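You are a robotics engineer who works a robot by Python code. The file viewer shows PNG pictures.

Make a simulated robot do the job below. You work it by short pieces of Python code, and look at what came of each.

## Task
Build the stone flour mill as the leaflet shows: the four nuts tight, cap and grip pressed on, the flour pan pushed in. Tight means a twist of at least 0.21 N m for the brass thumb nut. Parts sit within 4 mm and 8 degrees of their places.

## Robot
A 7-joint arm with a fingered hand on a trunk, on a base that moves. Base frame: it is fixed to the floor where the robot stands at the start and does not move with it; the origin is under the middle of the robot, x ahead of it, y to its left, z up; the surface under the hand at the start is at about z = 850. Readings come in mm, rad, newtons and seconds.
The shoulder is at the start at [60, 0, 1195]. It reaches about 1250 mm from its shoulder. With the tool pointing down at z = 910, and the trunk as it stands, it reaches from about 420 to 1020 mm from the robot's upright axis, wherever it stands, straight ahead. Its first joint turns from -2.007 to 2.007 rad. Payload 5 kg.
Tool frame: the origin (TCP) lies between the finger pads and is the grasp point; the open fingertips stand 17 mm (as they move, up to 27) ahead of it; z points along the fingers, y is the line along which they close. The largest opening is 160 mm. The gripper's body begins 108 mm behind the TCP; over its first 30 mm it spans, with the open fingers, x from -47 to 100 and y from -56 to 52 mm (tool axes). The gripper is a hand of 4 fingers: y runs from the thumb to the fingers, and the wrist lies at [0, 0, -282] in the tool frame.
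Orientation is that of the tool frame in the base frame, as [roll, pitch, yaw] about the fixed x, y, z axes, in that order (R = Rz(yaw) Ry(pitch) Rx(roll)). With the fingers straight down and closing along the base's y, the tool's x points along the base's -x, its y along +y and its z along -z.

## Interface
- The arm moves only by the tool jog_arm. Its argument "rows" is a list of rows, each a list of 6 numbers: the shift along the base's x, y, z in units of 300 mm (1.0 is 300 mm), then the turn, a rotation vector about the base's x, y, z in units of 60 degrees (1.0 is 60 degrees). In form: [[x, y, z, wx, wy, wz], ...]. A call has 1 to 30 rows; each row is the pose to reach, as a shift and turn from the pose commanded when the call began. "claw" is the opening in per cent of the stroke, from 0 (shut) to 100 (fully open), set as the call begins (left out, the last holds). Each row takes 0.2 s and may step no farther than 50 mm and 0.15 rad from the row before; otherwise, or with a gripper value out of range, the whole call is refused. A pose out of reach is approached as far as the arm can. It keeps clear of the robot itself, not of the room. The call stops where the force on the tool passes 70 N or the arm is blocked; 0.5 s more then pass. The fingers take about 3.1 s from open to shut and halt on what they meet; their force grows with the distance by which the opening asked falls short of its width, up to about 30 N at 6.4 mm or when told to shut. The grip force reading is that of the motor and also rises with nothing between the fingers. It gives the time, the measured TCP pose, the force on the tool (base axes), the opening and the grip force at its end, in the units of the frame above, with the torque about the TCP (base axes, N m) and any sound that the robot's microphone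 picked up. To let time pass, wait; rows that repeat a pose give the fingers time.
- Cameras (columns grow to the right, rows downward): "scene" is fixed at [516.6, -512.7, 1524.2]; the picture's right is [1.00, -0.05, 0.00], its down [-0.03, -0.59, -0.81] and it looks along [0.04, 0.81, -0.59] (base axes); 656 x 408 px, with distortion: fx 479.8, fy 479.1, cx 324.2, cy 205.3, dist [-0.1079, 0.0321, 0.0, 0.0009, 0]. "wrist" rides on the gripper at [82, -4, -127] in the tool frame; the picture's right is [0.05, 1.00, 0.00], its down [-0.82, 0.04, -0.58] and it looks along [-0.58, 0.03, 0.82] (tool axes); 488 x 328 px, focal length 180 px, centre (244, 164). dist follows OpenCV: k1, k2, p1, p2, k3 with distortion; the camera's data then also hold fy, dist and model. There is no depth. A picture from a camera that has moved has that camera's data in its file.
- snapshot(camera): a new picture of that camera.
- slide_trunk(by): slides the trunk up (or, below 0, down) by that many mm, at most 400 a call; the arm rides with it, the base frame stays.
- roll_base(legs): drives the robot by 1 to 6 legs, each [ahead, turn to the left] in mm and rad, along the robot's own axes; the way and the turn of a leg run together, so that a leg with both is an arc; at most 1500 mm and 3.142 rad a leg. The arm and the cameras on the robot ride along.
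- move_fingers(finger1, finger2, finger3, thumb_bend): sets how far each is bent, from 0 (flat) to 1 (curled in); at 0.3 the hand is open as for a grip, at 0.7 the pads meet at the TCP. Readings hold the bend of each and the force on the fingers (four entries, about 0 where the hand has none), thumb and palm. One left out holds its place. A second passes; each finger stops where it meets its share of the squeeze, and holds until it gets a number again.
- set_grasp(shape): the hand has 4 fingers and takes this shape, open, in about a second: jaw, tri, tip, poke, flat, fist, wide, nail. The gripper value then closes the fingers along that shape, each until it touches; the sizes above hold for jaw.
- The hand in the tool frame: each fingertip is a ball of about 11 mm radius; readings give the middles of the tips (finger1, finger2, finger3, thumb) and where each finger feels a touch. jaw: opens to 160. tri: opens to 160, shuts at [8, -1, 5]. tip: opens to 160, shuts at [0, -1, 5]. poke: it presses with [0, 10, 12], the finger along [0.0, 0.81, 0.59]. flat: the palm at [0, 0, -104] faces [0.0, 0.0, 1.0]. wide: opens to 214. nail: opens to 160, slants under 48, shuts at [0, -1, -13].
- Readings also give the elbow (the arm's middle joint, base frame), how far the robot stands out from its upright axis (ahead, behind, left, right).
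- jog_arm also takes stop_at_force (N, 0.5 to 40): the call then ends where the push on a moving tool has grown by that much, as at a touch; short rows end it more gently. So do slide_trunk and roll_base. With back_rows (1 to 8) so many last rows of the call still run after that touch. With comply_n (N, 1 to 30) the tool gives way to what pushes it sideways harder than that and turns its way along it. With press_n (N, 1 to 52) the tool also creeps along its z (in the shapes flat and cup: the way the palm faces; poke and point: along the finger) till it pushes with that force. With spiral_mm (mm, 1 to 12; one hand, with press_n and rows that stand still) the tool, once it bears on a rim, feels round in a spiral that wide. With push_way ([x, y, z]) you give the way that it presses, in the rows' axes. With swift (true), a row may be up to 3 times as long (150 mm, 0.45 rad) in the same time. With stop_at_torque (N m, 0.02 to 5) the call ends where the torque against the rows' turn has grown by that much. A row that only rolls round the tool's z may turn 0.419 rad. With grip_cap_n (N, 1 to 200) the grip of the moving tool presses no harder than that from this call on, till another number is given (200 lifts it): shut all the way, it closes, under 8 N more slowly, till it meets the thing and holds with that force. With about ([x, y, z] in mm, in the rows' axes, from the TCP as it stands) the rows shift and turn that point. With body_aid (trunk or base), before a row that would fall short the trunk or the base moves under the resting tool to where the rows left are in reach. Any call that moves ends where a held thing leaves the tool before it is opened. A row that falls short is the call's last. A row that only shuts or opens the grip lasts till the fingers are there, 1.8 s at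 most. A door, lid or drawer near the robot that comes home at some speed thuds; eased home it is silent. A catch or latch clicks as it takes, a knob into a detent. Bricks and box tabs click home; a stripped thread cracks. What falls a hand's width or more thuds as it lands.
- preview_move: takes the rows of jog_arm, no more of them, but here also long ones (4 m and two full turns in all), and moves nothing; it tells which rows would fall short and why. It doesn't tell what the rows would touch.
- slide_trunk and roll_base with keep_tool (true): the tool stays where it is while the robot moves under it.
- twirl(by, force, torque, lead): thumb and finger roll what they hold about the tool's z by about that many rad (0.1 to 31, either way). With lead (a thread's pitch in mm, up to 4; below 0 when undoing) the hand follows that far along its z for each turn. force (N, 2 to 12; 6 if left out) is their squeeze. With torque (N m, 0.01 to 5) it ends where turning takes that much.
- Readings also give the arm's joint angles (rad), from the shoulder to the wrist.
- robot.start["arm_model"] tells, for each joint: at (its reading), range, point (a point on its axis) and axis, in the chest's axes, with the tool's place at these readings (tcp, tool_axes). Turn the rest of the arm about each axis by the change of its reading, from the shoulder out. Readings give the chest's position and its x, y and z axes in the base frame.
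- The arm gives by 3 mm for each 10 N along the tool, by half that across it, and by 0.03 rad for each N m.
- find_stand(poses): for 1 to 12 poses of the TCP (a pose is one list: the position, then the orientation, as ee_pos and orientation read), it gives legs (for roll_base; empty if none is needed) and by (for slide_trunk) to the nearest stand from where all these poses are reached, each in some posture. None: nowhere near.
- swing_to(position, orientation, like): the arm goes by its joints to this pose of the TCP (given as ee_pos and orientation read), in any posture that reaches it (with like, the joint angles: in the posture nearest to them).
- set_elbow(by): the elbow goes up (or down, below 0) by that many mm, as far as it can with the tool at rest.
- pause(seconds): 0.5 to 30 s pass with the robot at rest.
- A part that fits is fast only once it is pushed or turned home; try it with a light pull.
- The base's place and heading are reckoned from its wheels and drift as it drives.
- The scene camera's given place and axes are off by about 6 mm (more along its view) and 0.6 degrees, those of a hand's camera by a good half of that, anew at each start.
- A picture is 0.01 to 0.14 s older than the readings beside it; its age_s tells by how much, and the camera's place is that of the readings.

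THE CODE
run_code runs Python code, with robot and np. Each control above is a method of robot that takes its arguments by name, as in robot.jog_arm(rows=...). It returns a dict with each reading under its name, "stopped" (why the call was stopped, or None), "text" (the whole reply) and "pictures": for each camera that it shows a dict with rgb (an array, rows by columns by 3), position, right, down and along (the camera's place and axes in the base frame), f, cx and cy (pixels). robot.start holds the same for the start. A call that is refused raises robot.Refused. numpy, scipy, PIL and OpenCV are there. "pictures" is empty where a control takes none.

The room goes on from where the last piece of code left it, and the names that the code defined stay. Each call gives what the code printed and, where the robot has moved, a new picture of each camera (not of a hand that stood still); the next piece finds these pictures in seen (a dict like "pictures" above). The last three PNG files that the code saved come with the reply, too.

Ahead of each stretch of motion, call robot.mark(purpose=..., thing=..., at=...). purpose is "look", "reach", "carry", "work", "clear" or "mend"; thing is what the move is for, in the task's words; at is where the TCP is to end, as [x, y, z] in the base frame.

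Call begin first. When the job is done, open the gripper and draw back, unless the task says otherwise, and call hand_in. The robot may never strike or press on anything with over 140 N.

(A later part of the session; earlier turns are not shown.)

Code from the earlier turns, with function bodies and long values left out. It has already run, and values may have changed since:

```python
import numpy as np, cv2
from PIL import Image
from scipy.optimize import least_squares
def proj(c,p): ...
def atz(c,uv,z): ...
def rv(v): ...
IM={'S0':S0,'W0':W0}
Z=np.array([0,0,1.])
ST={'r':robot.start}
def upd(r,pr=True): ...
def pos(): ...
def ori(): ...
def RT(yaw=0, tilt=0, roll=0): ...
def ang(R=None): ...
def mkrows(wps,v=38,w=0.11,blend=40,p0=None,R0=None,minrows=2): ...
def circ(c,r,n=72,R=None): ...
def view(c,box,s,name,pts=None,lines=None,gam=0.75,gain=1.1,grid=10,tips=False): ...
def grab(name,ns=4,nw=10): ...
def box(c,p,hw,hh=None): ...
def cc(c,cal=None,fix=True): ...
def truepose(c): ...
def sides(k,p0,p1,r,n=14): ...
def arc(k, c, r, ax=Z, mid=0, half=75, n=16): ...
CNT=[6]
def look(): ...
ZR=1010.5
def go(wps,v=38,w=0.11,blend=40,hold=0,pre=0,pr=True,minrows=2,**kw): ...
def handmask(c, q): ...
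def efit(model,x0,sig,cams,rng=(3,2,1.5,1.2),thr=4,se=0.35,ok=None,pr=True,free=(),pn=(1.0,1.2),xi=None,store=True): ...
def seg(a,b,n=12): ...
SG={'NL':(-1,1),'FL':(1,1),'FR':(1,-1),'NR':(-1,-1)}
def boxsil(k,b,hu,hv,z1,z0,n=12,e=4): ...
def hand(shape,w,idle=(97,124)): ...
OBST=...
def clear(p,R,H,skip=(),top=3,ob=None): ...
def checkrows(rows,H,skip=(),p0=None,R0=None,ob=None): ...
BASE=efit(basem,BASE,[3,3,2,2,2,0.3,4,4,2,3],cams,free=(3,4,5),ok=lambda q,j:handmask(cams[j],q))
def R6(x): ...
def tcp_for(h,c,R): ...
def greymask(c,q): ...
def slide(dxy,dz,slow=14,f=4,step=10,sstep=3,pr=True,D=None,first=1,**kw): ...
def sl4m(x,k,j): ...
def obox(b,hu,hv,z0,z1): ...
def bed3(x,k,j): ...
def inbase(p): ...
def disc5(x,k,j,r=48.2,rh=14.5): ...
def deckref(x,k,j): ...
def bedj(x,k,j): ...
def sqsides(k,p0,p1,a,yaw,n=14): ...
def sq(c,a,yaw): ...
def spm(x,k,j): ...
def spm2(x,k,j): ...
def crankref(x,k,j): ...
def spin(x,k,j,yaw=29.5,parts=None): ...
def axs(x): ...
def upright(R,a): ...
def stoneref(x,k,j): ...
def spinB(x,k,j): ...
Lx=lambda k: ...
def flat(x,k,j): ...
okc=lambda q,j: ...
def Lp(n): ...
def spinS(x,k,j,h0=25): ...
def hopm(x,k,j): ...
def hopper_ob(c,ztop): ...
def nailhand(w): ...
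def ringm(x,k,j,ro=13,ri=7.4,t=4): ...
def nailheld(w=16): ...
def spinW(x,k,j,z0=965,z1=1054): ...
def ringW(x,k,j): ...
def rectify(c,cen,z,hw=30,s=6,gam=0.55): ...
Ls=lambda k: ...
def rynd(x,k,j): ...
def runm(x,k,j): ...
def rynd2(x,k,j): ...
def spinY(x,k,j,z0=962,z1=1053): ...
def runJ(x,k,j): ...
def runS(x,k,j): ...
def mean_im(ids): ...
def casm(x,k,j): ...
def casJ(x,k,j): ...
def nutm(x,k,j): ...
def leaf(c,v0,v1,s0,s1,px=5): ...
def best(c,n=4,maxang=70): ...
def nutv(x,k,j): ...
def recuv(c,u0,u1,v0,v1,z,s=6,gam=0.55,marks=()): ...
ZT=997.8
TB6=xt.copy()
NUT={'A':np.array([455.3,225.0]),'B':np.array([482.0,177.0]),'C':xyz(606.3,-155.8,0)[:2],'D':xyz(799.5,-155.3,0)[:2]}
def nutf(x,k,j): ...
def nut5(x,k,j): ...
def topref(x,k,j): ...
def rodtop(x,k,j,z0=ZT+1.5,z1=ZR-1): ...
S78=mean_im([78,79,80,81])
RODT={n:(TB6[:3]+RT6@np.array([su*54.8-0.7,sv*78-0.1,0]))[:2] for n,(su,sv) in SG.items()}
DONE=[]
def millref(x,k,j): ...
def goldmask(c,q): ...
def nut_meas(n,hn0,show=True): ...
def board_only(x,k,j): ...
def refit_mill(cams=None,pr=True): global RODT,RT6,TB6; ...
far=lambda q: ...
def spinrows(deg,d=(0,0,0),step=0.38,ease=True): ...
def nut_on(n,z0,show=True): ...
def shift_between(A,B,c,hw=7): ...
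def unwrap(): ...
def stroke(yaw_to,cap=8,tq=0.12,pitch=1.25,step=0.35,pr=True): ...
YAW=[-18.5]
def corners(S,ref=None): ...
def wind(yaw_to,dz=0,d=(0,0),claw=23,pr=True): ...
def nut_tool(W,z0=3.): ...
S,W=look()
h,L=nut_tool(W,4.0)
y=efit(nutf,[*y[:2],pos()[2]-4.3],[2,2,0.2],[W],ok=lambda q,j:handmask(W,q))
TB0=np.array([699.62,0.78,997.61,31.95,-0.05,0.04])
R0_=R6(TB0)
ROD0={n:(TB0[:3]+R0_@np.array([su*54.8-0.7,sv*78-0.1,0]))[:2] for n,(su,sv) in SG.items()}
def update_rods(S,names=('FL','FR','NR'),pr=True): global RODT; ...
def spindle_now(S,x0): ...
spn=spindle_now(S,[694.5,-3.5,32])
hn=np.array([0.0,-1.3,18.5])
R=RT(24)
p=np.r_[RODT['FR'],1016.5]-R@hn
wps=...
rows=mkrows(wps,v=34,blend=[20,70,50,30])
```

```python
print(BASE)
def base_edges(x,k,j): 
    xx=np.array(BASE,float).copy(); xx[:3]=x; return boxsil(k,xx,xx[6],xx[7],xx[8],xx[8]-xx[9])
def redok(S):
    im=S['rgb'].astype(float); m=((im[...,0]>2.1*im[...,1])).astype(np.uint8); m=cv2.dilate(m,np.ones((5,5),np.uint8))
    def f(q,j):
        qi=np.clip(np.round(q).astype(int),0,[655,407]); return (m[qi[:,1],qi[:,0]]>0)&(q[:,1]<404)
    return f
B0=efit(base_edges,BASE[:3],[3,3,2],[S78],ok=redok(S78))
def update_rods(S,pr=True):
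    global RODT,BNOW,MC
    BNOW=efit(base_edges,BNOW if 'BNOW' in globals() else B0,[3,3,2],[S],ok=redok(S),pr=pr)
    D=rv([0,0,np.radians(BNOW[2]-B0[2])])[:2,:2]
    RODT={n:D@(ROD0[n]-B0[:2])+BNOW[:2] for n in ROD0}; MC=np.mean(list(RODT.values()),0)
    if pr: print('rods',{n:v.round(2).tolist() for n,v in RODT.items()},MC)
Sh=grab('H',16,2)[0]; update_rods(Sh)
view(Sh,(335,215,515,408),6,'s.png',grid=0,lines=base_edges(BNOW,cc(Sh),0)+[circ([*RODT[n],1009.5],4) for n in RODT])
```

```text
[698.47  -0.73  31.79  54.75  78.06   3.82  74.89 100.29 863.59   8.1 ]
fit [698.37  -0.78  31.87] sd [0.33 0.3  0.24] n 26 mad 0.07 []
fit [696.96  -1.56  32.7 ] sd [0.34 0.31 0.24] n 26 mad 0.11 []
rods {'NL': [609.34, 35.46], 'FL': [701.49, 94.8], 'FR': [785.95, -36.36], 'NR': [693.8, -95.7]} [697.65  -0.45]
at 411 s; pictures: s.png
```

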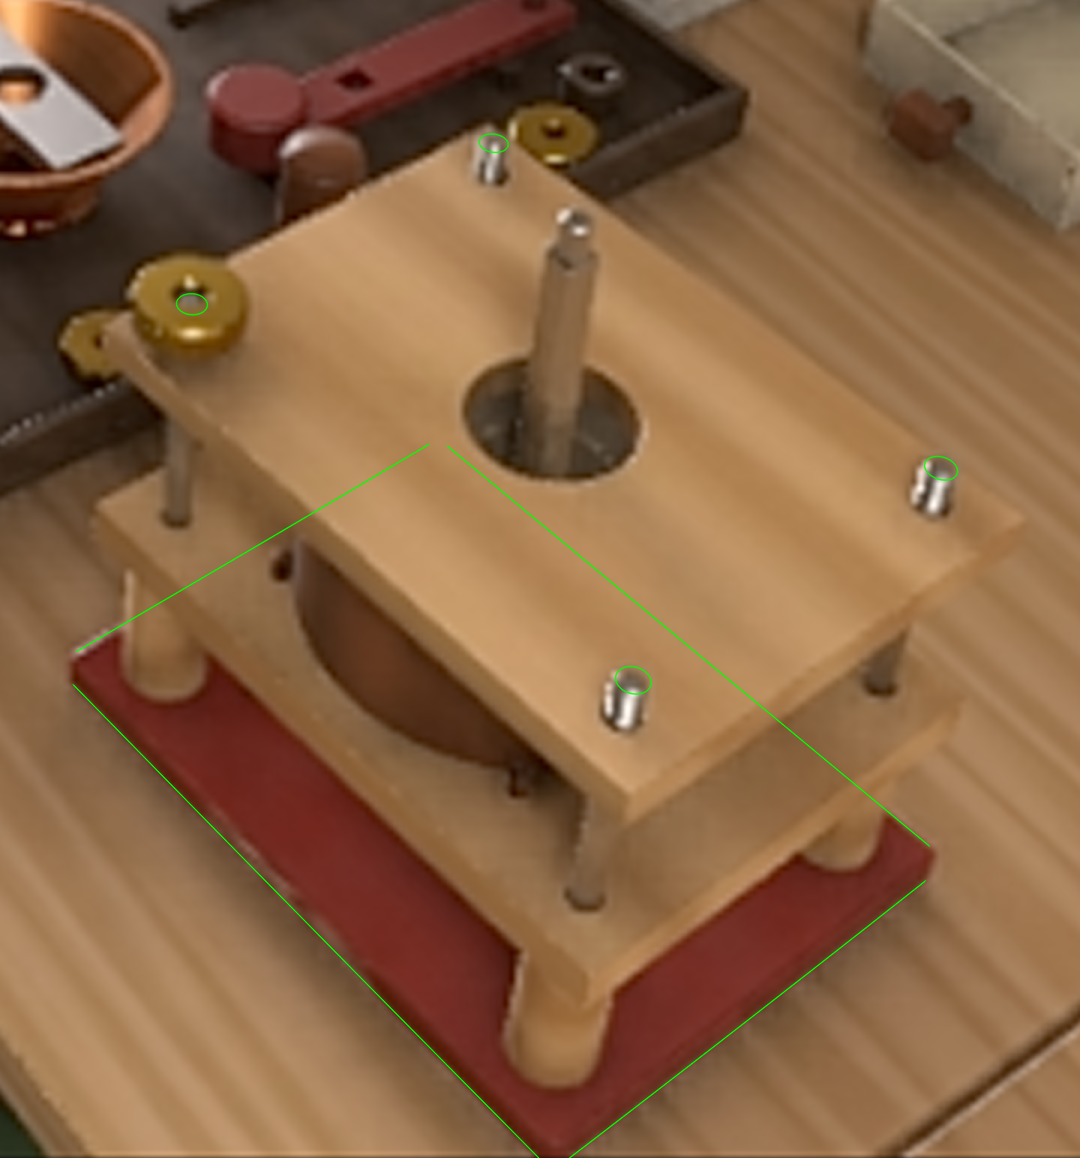

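```python
R=RT(24); p=np.r_[RODT['FR'],1016.5]-R@hn
wps=[(pos()+[0,0,48],ori()),(np.array([540,140,1075.]),RT(7)),(np.array([700,25,1104.]),RT(18)),(np.r_[p[:2],1100],R),(p,R)]
go(wps,v=34,blend=[20,70,50,30])
S,W=look()
NH=14.2
def nut_meas(n,hn0,show=True):
    S,W=IM['S%d'%CNT[0]],IM['W%d'%CNT[0]]; W.pop('fix',None)
    far=lambda q:np.linalg.norm(q-[240,152],axis=1)>21
    efit(millref,[0.],[1.],[W],free=(0,),ok=lambda q,j:handmask(W,q)&far(q),rng=(4,2.5,1.5,1.2),pn=(1.3,1.2))
    tp,tR=truepose(W)
    y5=efit(nut5,[*(tp+tR@(hn0-[0,0,NH])),0,0,7.6],[2,2,0.5,4,3,0.3],[W],ok=lambda q,j:handmask(W,q))
    ax=np.array([y5[3],y5[4],100.]); ax/=np.linalg.norm(ax); b=y5[:3]-ax*NH*0.6; b[2]=y5[2]-NH
    d=RODT[n]-b[:2]; print('bottom',b,'to go',d,'in tool',tR.T@(b-tp))
    if show:
        a=view(W,(170,90,310,210),6,None,grid=0,lines=millref(0,cc(W),0)+nut5(y5,cc(W),0)+[circ([*RODT[n],ZT],4)])
        c=np.r_[RODT[n],1015]; bb=view(S,box(S,c,30,30),12,None,grid=0,lines=[circ(y5[:3],15.15),circ(y5[:3],4)]+sides(cc(S),[*RODT[n],ZT],[*RODT[n],ZR],4))
        h=min(a.shape[0],bb.shape[0]); Image.fromarray(np.hstack([a[:h],bb[:h]])).save('w.png')
    return y5,d,tR.T@(b-tp)
y5,d,hn2=nut_meas('FR',hn)
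view(W,(0,0,488,328),2,'a.png',grid=0,lines=millref(0,cc(W),0)+[seg(np.r_[MC,990],np.r_[MC,1069])])
```

```text
t=415.1 pos [ 785.5  -33.6 1036.3] ypr [23.93, 0.06, -0.03] F [-0.3, 0.2, -1.8] T [0.0, -0.01, -0.01] w 24.1 gf 3.5 ff [0.0, 6.3, 0.1, 0.0, 6.2, 0.0] | stop: None
    {'touch': [None, [-1.0, 14.9, 7.1], None, [-0.8, -14.9, 5.0]]}
fit [0.] sd [1.] n 54 mad 0.21 [[0.18, 0.08, -0.64]]
fit [ 786.43  -33.56 1031.19    2.52    2.63    7.42] sd [0.29 0.24 0.47 2.14 2.22 0.27] n 45 mad 0.1 []
bottom [ 786.21  -33.79 1016.99] to go [-0.26 -2.57] in tool [-0.4  -0.45 18.68]
at 415 s; pictures: scene, wrist, w.png, a.png
```

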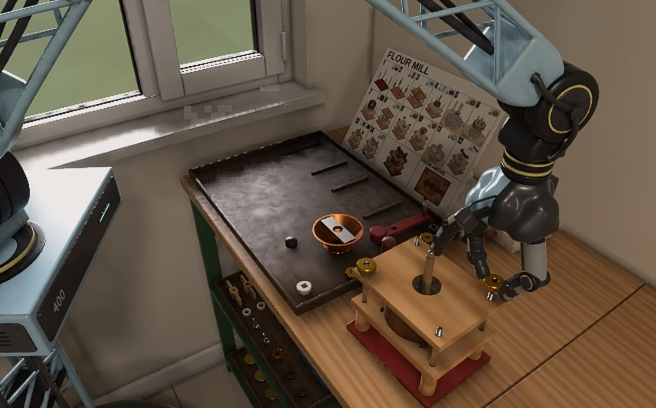

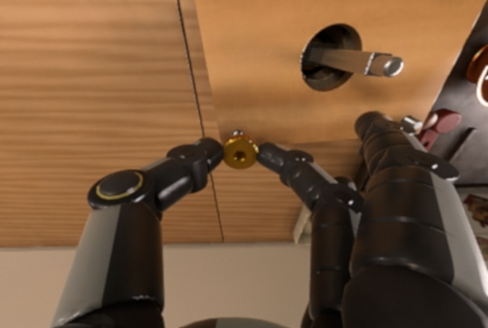

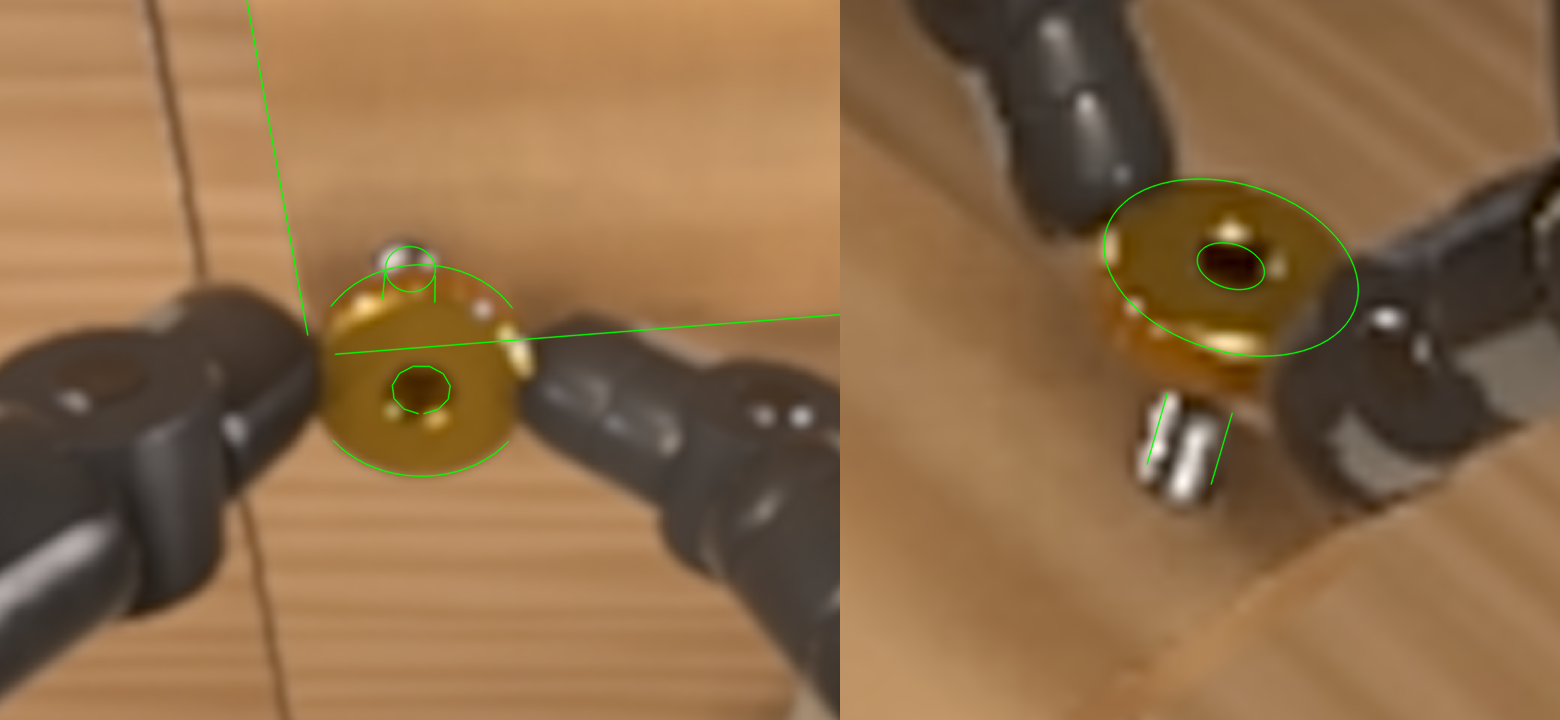

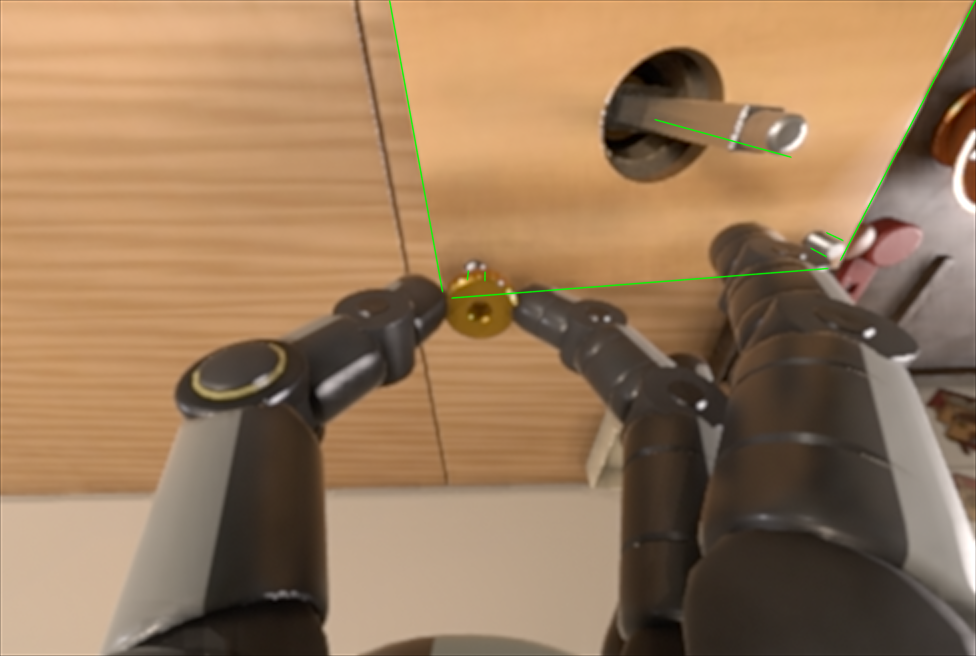

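```python
upd(robot.jog_arm(rows=[[-0.4/300,-1.8/300,-2/300,0,0,0],[-0.5/300,-2.5/300,-4/300,0,0,0]],stop_at_force=2))
S,W=look(); y5,d,hn2=nut_meas('FR',hn)
```

```text
t=416.0 pos [ 785.   -37.7 1030.7] ypr [23.93, 0.06, 0.09] F [0.0, -0.5, -0.8] T [0.04, 0.0, -0.01] w 24.3 gf 4.3 ff [0.0, 4.1, 0.0, 0.1, 4.1, 0.0] | stop: None
    {'touch': [None, [-0.4, 15.6, 6.8], None, [-0.7, -15.1, 4.8]]}
fit [0.] sd [1.] n 54 mad 0.25 [[-0.94, 0.79, -0.89]]
fit [ 784.9   -37.12 1025.33    1.42    1.32    7.47] sd [0.29 0.23 0.46 2.19 2.21 0.26] n 43 mad 0.09 []
bottom [ 784.78  -37.23 1011.13] to go [1.17 0.87] in tool [-0.54 -0.61 18.67]
at 416 s; pictures: scene, wrist, w.png
```

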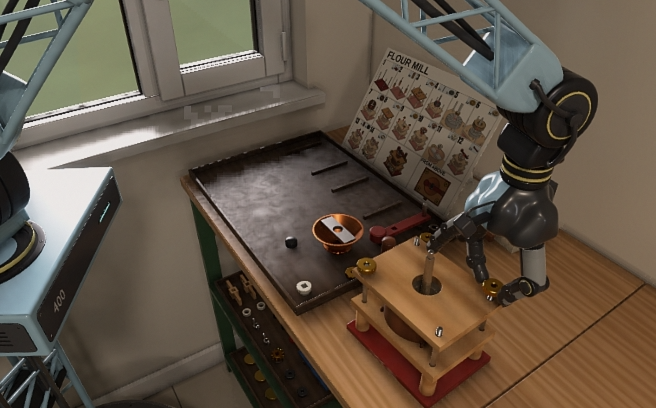

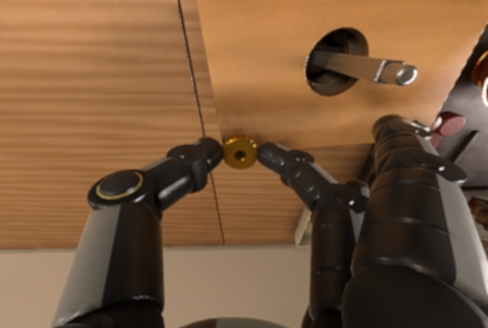

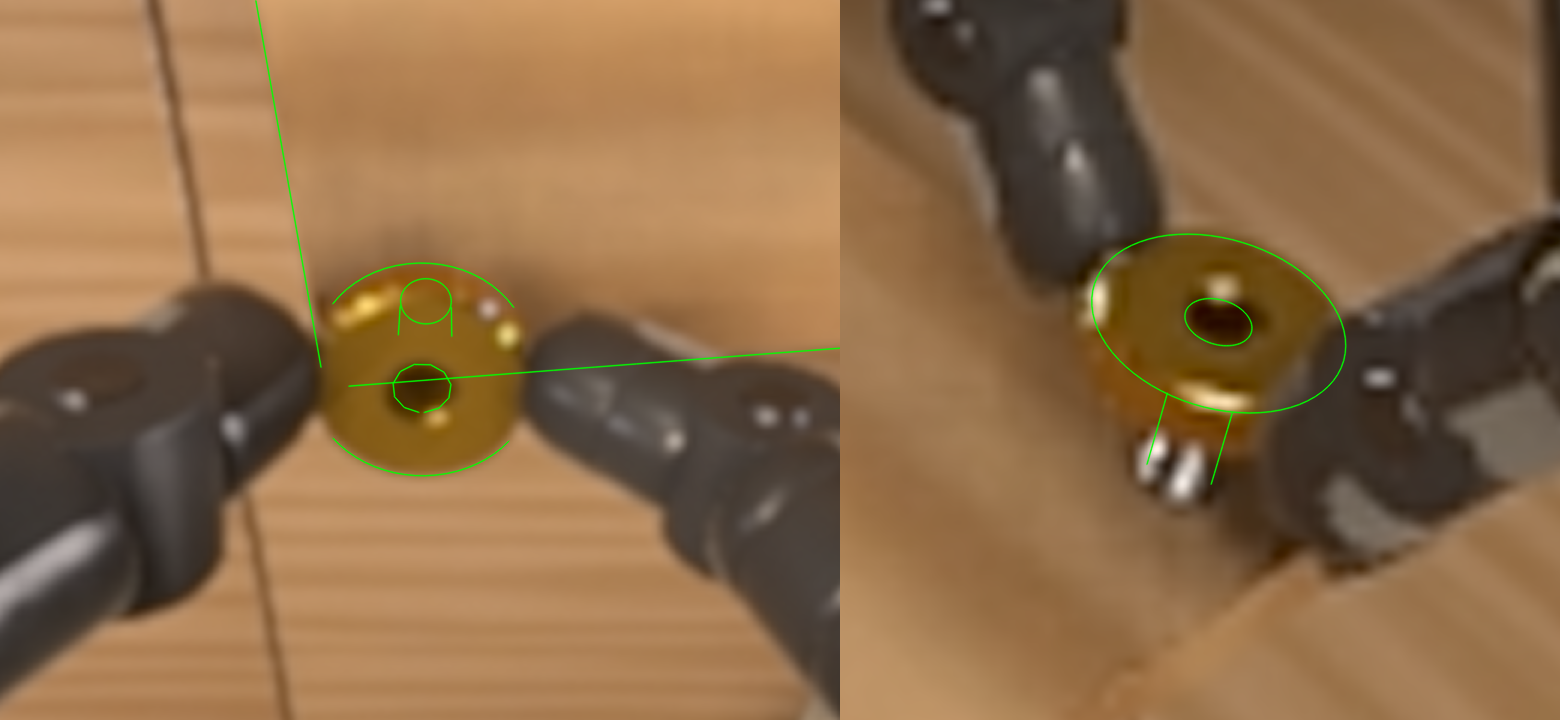

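```python
rows=[[0.6/300,0.1/300,-z/300,0,0,0] for z in (1,2,3,4.5,6,7.5,9,10.5,12)]
upd(robot.jog_arm(rows=rows,stop_at_force=2))
S,W=look(); y5,d,hn2=nut_meas('FR',hn)
```

```text
t=418.3 pos [ 785.4  -36.8 1022.5] ypr [23.93, 0.06, 0.09] F [-0.5, 0.2, -0.4] T [0.0, -0.01, -0.04] w 24.0 gf 4.4 ff [0.1, 4.5, 0.0, 0.1, 3.9, 0.0] | stop: stopped in row 9: the force on the tool changed by as much as was asked; the commanded pose now lies on the row's line, as far along as the tool got
    {'touch': [None, [-0.8, 15.2, 7.2], None, [-1.1, -14.7, 4.8]]}
fit [0.] sd [1.] n 44 mad 0.24 [[-0.64, 0.47, -0.97]]
fit [ 785.54  -37.06 1017.05    2.3     1.54    7.51] sd [0.29 0.23 0.46 2.17 2.22 0.27] n 42 mad 0.1 []
bottom [ 785.35  -37.19 1002.85] to go [0.6  0.83] in tool [-0.21 -1.05 18.68]
at 418 s; pictures: scene, wrist, w.png
```

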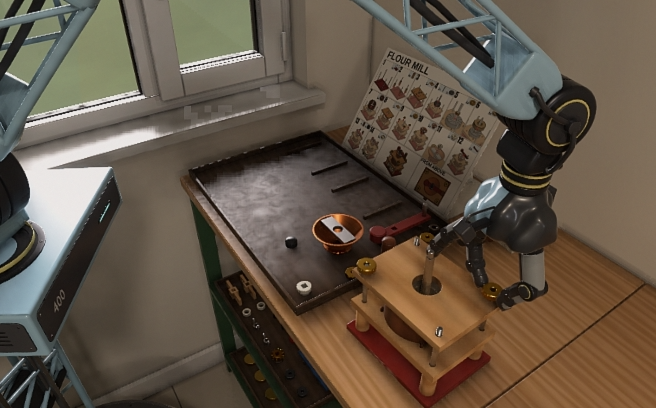

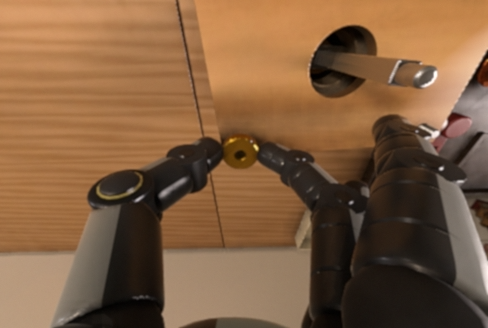

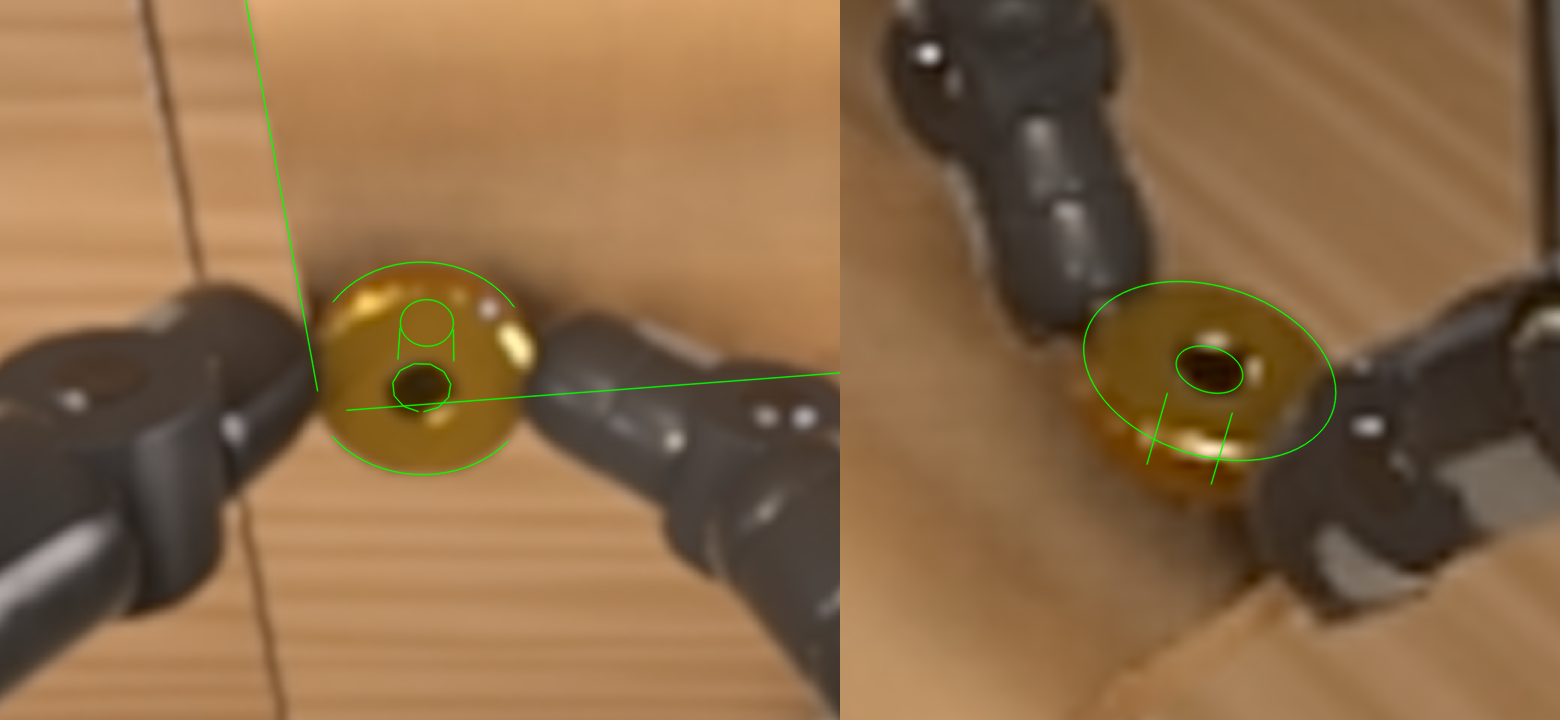

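```python
OBST['spindle']=('c',np.array([692.5,-4.5]),8,990,1069)
for n in RODT: OBST['r'+n]=('c',RODT[n],4,930,1010.5)
OBST.pop('nutB',None)
for yw in (30,24,0,-60,-113,-150,-190,-200,-205,-210): print(yw,[clear(np.r_[RODT['FR'],1017],RT(yw),hand('tip',w_,idle=i_),skip=('board','rFR','casing'),top=1)[0][:2] for w_,i_ in ((26,(100,)),(37,(100,124)))])
robot.mark(purpose='work',thing='brass thumb nut',at=[*map(float,RODT['FR']),1017])
S_start=S
YAW[0]=24
r=upd(robot.jog_arm(rows=spinrows(-226,(0,0,-1.6),step=0.35),stop_at_torque=0.12,comply_n=2)); YAW[0]=-202; unwrap(); print(YAW,ST['r']['joint angles'])
S,W=look(); h,L=nut_tool(W,4.5); print(h)
view(W,(150,60,330,220),5,'w.png',grid=0,lines=L)
```

```text
30 [(14.1, 'spindle'), (14.1, 'spindle')]
24 [(22.0, 'spindle'), (22.0, 'spindle')]
0 [(47.8, 'rFL'), (43.9, 'rFL')]
-60 [(50.5, 'spindle'), (50.4, 'spindle')]
-113 [(12.7, 'spindle'), (11.1, 'spindle')]
-150 [(42.2, 'spindle'), (41.9, 'spindle')]
-190 [(41.6, 'rNR'), (41.6, 'rNR')]
-200 [(23.6, 'rNR'), (23.6, 'rNR')]
-205 [(14.5, 'rNR'), (14.5, 'rNR')]
-210 [(5.5, 'rNR'), (5.5, 'rNR')]
t=422.6 pos [ 786.1  -37.  1021. ] ypr [157.88, -0.17, -0.32] F [0.4, 0.2, 0.2] T [0.01, 0.02, 0.04] w 26.3 gf 9.0 ff [0.0, 8.0, 0.0, 0.0, 7.8, 0.0] | stop: None
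    {'touch': [None, [1.2, 14.4, 6.6], None, [-1.4, -15.8, 5.0]]}
[np.float64(-202.1161708920498)] [-0.258, 0.714, -0.457, 1.587, 0.375, 0.93, 1.628]
[ 0.34 -0.79  4.97]
at 423 s; pictures: scene, wrist, w.png
```

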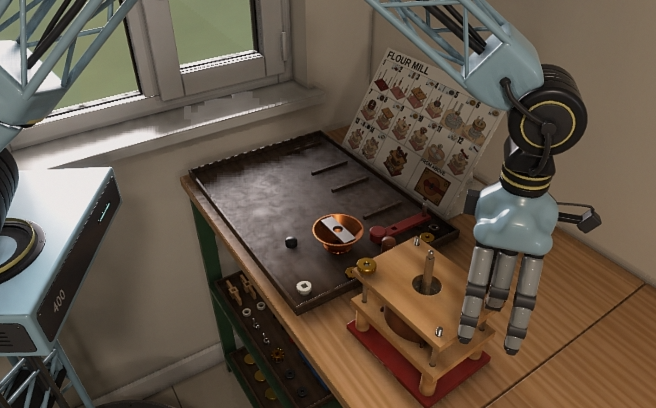

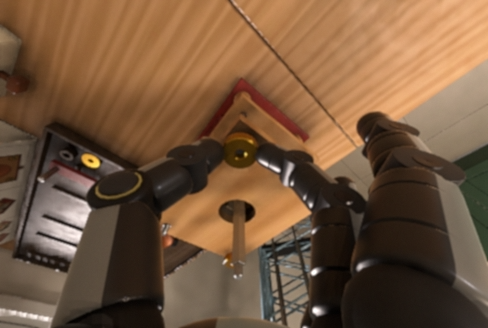

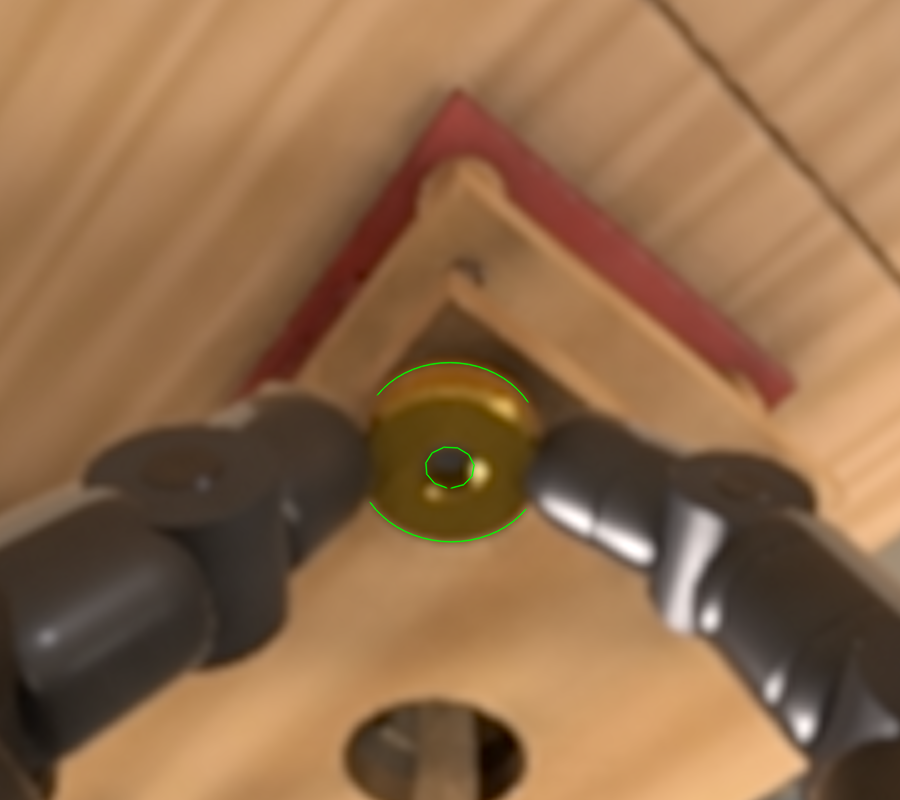

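```python
ZMIN=1017.8
def run_down(y_hi,y_lo,nmax,zmin=ZMIN,cap=8):
    for i in range(nmax):
        dz=max(-1.2,min(0.8,zmin-pos()[2])) 
        wind(y_hi,dz=dz,pr=False)
        S,W=look(); h,L=nut_tool(W,4.0); z1=pos()[2]
        p=max(0.0,min(1.25,(z1-zmin)/((y_hi-y_lo)/360)))
        r=stroke(y_lo,cap=cap,pitch=p,pr=False)
        print(i,'nut in tool',h.round(1),'z',z1,pos()[2],'yaw',round(YAW[0]),'F',r['wrist_force'],'T',r['ft_torque'],r['finger forces'],r['stopped'])
        if r['stopped'] or abs(r['ft_torque'][2])>0.09: return True
    return False
run_down(28,-203,4)
S,W=look(); h,L=nut_tool(W,4.5); print(h)
view(W,(150,60,330,220),5,'w.png',grid=0,lines=L)
```

```text
0 nut in tool [-0.9 -0.   3.8] z 1019.0 1018.5 yaw -204 F [-1.1, -2.2, 1.4] T [-0.02, 0.04, 0.04] [0.0, 8.3, 0.1, 0.0, 5.6, 0.1] None
1 nut in tool [0.5 0.4 3.1] z 1017.8 1016.9 yaw -204 F [-3.2, -1.1, 0.2] T [0.0, 0.02, 0.05] [0.0, 7.0, 0.1, 0.0, 6.3, 0.0] None
2 nut in tool [-1.9  0.1  4.8] z 1019.2 1017.7 yaw -204 F [3.9, -2.4, 0.0] T [-0.01, -0.04, -0.01] [0.0, 7.8, 0.1, 0.1, 7.3, 0.0] None
3 nut in tool [ 0.6 -1.   5.1] z 1018.0 1017.4 yaw -203 F [-0.7, -0.7, -0.6] T [-0.02, -0.02, 0.0] [0.0, 7.9, 0.1, 0.1, 7.3, 0.0] None
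[ 0.29 -1.24  4.08]
at 461 s; pictures: scene, wrist, w.png
```

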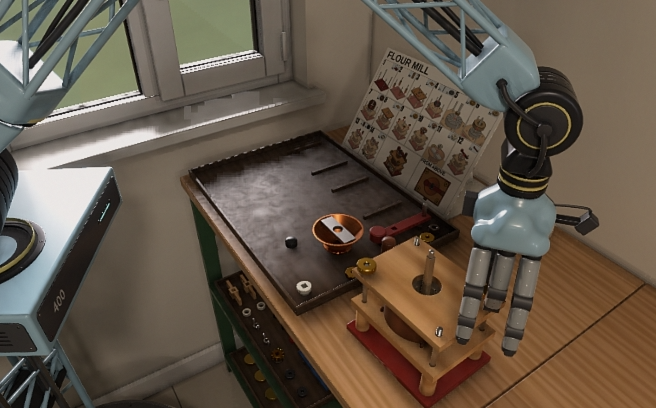

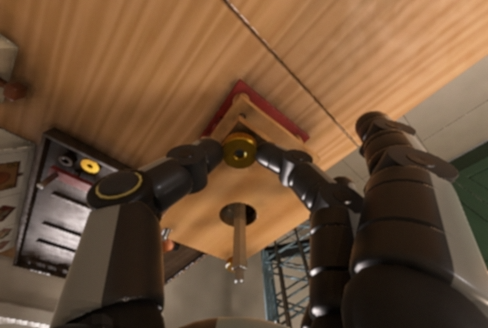

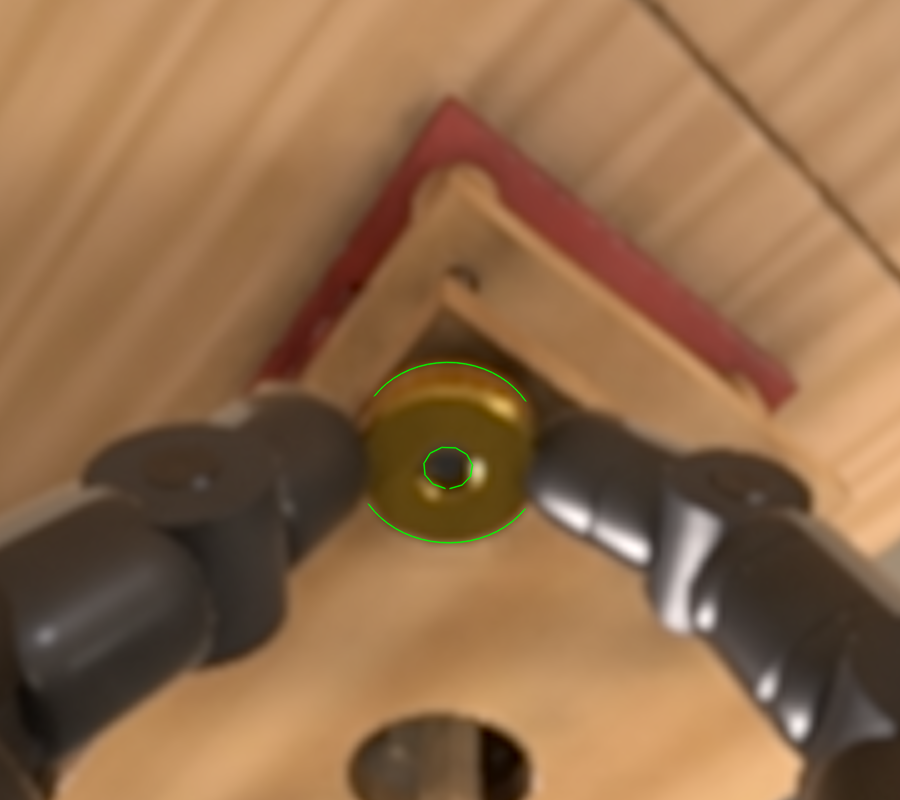

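```python
run_down(28,-203,2)
S,W=look(); h,L=nut_tool(W,4.5); print(h)
xt=efit(board_only,TB6,[3,3,0.1,2,1,1],[S],ok=lambda q,j:greymask(S,q))
view(W,(150,60,330,220),5,'w.png',grid=0,lines=L)
```

```text
0 nut in tool [-0.3 -1.   5.7] z 1018.5 1016.9 yaw -204 F [0.2, 0.8, 1.7] T [0.03, -0.01, 0.03] [0.0, 6.6, 0.0, 0.0, 7.3, 0.0] None
1 nut in tool [ 0.5 -0.2  5.5] z 1017.4 1019.8 yaw -204 F [-0.5, -1.0, 3.8] T [0.01, -0.04, 0.14] [0.0, 6.5, 0.1, 0.0, 6.0, 0.0] None
[ 0.62 -1.41  7.48]
fit [697.64  -0.12 997.58  32.3   -0.33   0.03] sd [0.16 0.17 0.1  0.14 0.15 0.18] n 124 mad 0.14 []
at 479 s; pictures: scene, wrist, w.png
```

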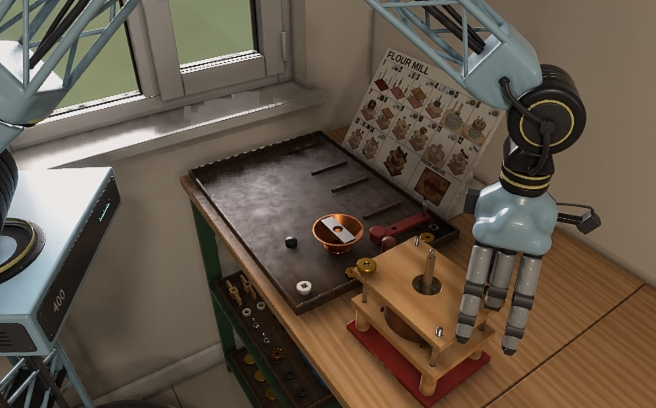

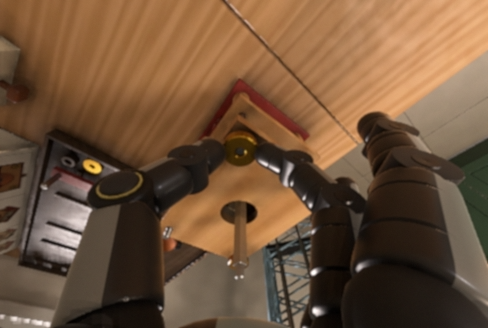

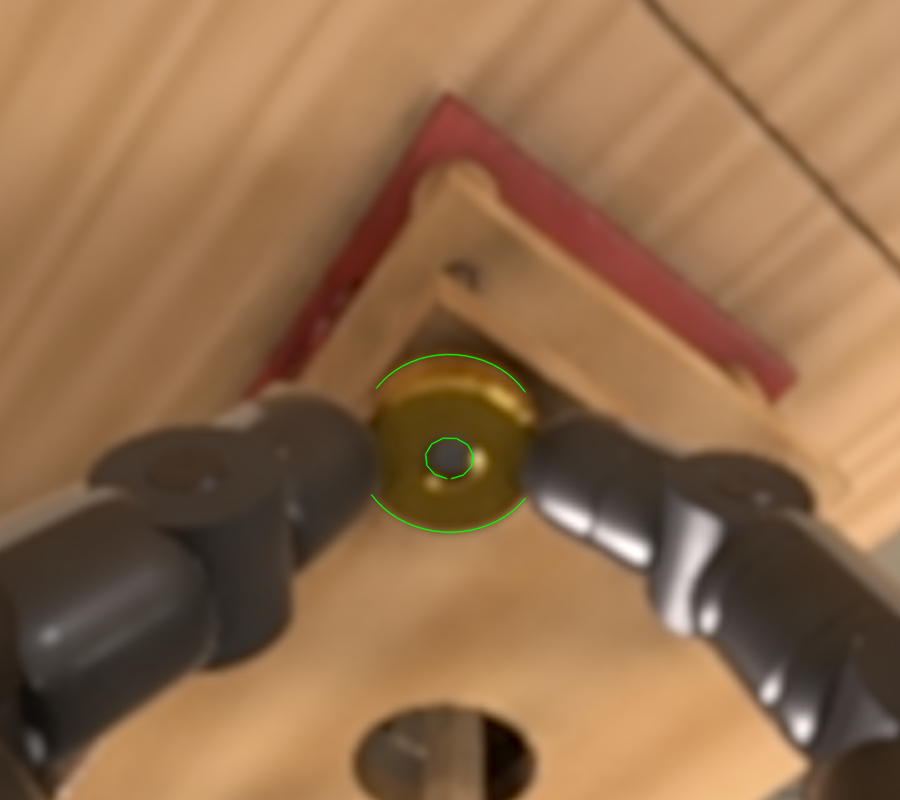

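```python
wind(-140,dz=-1.5)
upd(robot.jog_arm(rows=[[0,0,-z/300,0,0,0] for z in (0.7,1.4,2.1,2.8)],stop_at_force=1.2))
S,W=look(); h,L=nut_tool(W,4.5); print(h)
view(W,(150,60,330,220),5,'w.png',grid=0,lines=L)
```

```text
t=480.2 pos [ 788.   -36.8 1017.3] ypr [-139.38, -0.17, -0.03] F [0.6, 0.5, -0.2] T [-0.01, 0.02, 0.0] w 35.9 gf 0.1 ff [0.0, 0.0, 0.0, 0.0, 0.0, 0.0] | stop: None
t=481.3 pos [ 785.4  -35.4 1016.7] ypr [-139.72, -0.11, -0.32] F [0.7, 1.3, 3.3] T [0.04, 0.06, 0.0] w 35.5 gf 0.0 ff [0.0, 0.1, 0.0, 0.1, 0.0, 0.0] | stop: None
[-0.06  0.16  4.35]
at 481 s; pictures: scene, wrist, w.png
```

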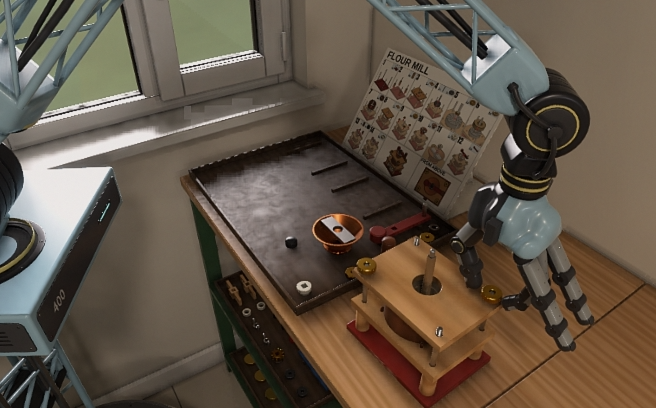

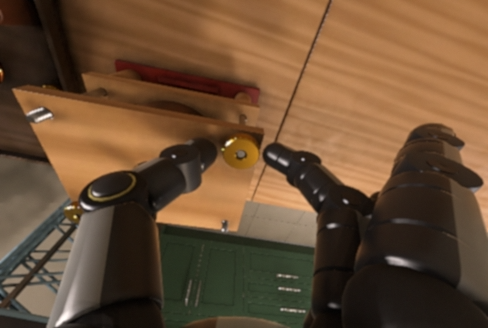

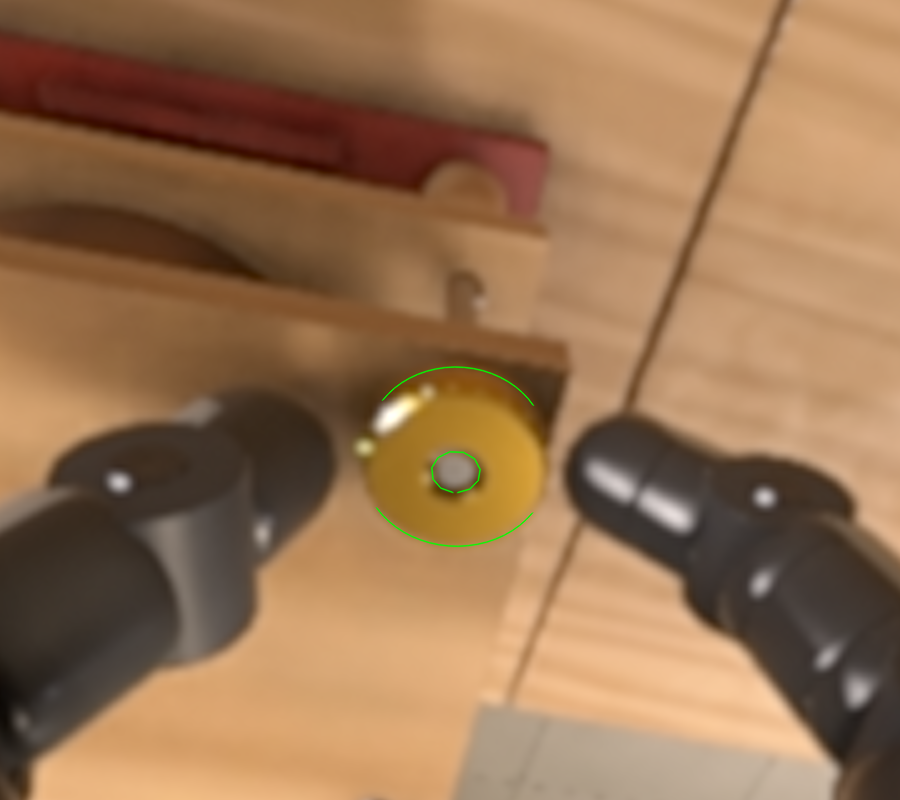

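```python
upd(robot.jog_arm(rows=[[0,0,0.3/300,0,0,0]]*4,claw=0,grip_cap_n=16))
print(np.array(ST['r']['fingertips']).round(1))
```

```text
t=483.2 pos [ 786.4  -37.1 1016.6] ypr [-139.89, -0.11, -0.21] F [-0.13, 0.75, 4.31] T [0.03, 0.04, -0.01] w 18.5 gf 16.1 ff [0.0, 14.4, 0.0, 0.0, 15.0, 0.1] | stop: None
    {'touch': [None, [1.0, 15.0, 6.0], None, [-0.1, -13.4, 3.9]]}
[[ 30.2 105.8  -0.5]
 [ -0.3  19.4   6.2]
 [-29.4 104.5  -0.3]
 [  0.5 -21.3   3.1]]
at 483 s; pictures: scene, wrist
```

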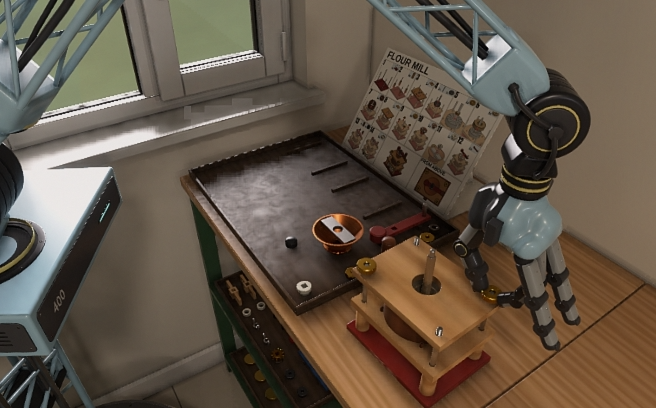

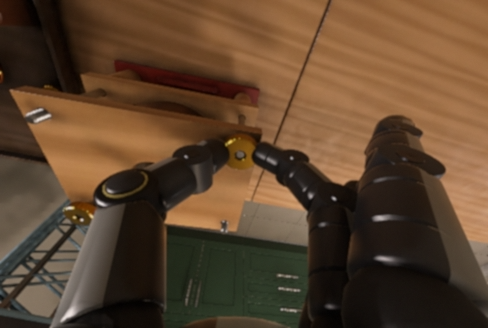

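```python
def twist(deg=45,tq=0.27,step=3,**kw):
    ax=-ori()[:,2]; y0=ang()[0]
    rows=[[0,0,0]+list(-ax*a/60) for a in np.arange(step,deg+0.1,step)]
    r=upd(robot.jog_arm(rows=rows,stop_at_torque=tq,**kw)); unwrap(); print('turned',round((y0-ang()[0]+180)%360-180,1)); return r
r=twist(45,0.27)
print(np.array(ST['r']['fingertips']).round(1))
S,W=look()
view(W,(150,60,330,220),5,'w.png',grid=0)
```

```text
t=486.6 pos [ 786.7  -37.5 1016.6] ypr [175.42, -0.46, -0.32] F [-0.4, 1.2, 1.0] T [0.04, 0.0, 0.18] w 19.0 gf 15.7 ff [0.0, 14.5, 0.1, 0.1, 16.9, 0.0] | stop: None
    {'touch': [None, [0.4, 15.3, 6.0], None, [1.3, -13.6, 4.7]]}
turned 44.7
[[ 30.  102.8   2. ]
 [ -0.3  19.4   6.2]
 [-30.7 107.3  -0.9]
 [ -0.7 -20.8   3.7]]
at 487 s; pictures: scene, wrist, w.png
```

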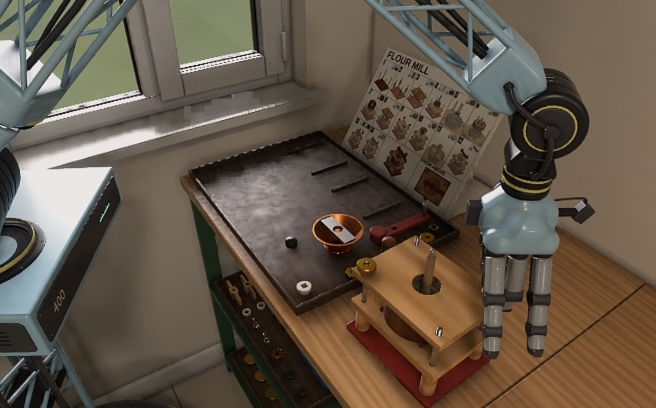

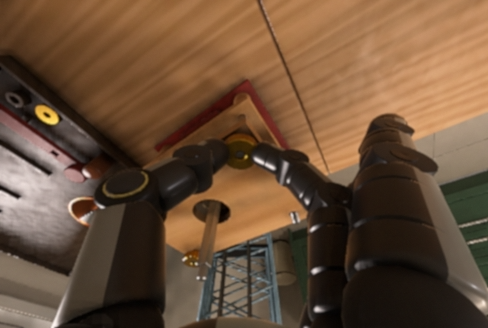

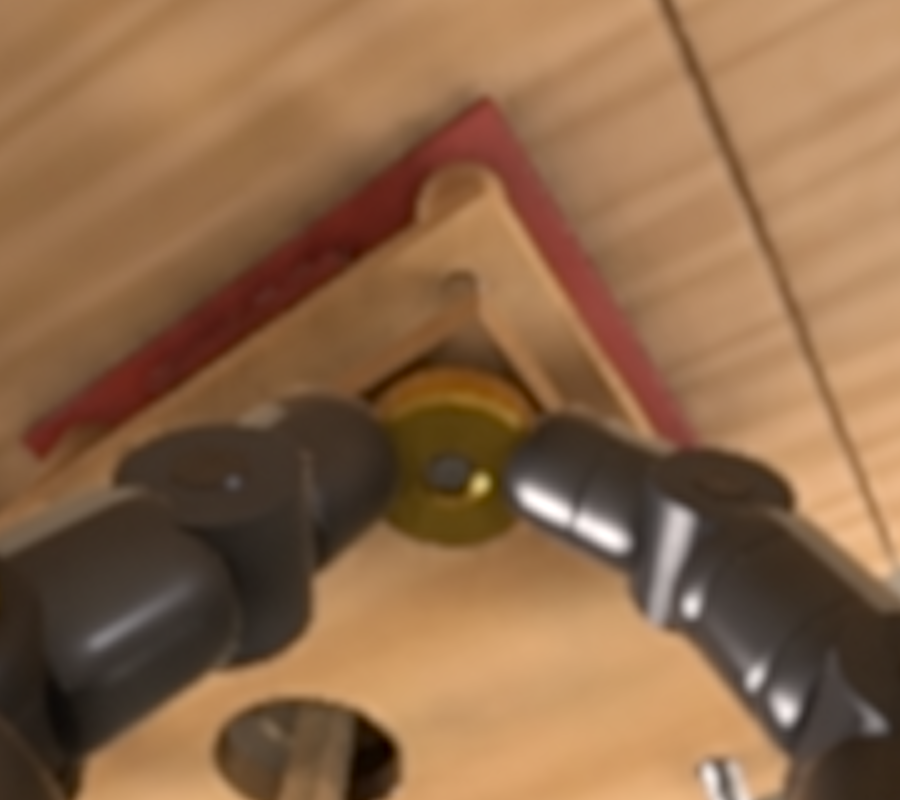

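```python
def tq_read(n=2):
    T=[robot.pause(seconds=0.5)['ft_torque'] for i in range(n)]; return np.mean(T,0).round(3),T
ax=-ori()[:,2]
r=upd(robot.jog_arm(rows=[[0,0,0]+list(-ax*a/60) for a in (3,6,9,12,15,18)],stop_at_torque=0.14)); unwrap()
r2=robot.snapshot(camera='wrist'); print({k:v for k,v in r2.items() if k not in('pictures','text')})
print(r['text'])
```

```text
t=488.2 pos [ 788.3  -38.  1016.6] ypr [157.25, 0.11, 0.09] F [5.6, -1.6, 2.3] T [-0.01, -0.04, 0.11] w 18.7 gf 16.4 ff [0.0, 15.9, 0.0, 0.1, 15.7, 0.0] | stop: None
    {'touch': [None, [-1.4, 14.3, 6.0], None, [-1.2, -14.7, 4.0]]}
{'stopped': None, 'taken': ''}
clock: 488.2
ee_pos: [788.3, -38.0, 1016.6]
orientation: [3.14, -0.002, -0.397]
wrist_force: [5.6, -1.6, 2.3]
ft_torque: [-0.01, -0.04, 0.11]
grip_width: 18.7
grip_force: 16.4
shape: tip
bend: [0.18, 0.67, 0.15, 0.65]
finger forces: [0.0, 15.9, 0.0, 0.1, 15.7, 0.0]
fingertips: [[30.0, 102.8, 2.0], [-0.3, 17.6, 6.7], [-30.7, 107.3, -0.9], [-0.7, -20.8, 3.7]]
touch: [-, [-1.4, 14.3, 6.0], -, [-1.2, -14.7, 4.0]]
joint angles: [-0.267, 0.726, -0.469, 1.583, 0.384, 0.925, 1.63]
elbow: [410.4, 76.6, 1542.7]
joints allow a turn about the tool's z of: [1.745, -5.585]
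trunk travel left (down, up): [-550.0, 440.0]
robot x, y, heading: [-3.7, -1.0, -0.002]
stands out: [893.0, 310.0, 350.0, 350.0]
chest position: [0.7, 1.4, 1194.3]
chest axes: [[1.0, -0.0002, -0.0003], [0.0002, 1.0, -0.0002], [0.0003, 0.0002, 1.0]]
at 488 s; pictures: scene, wrist
```

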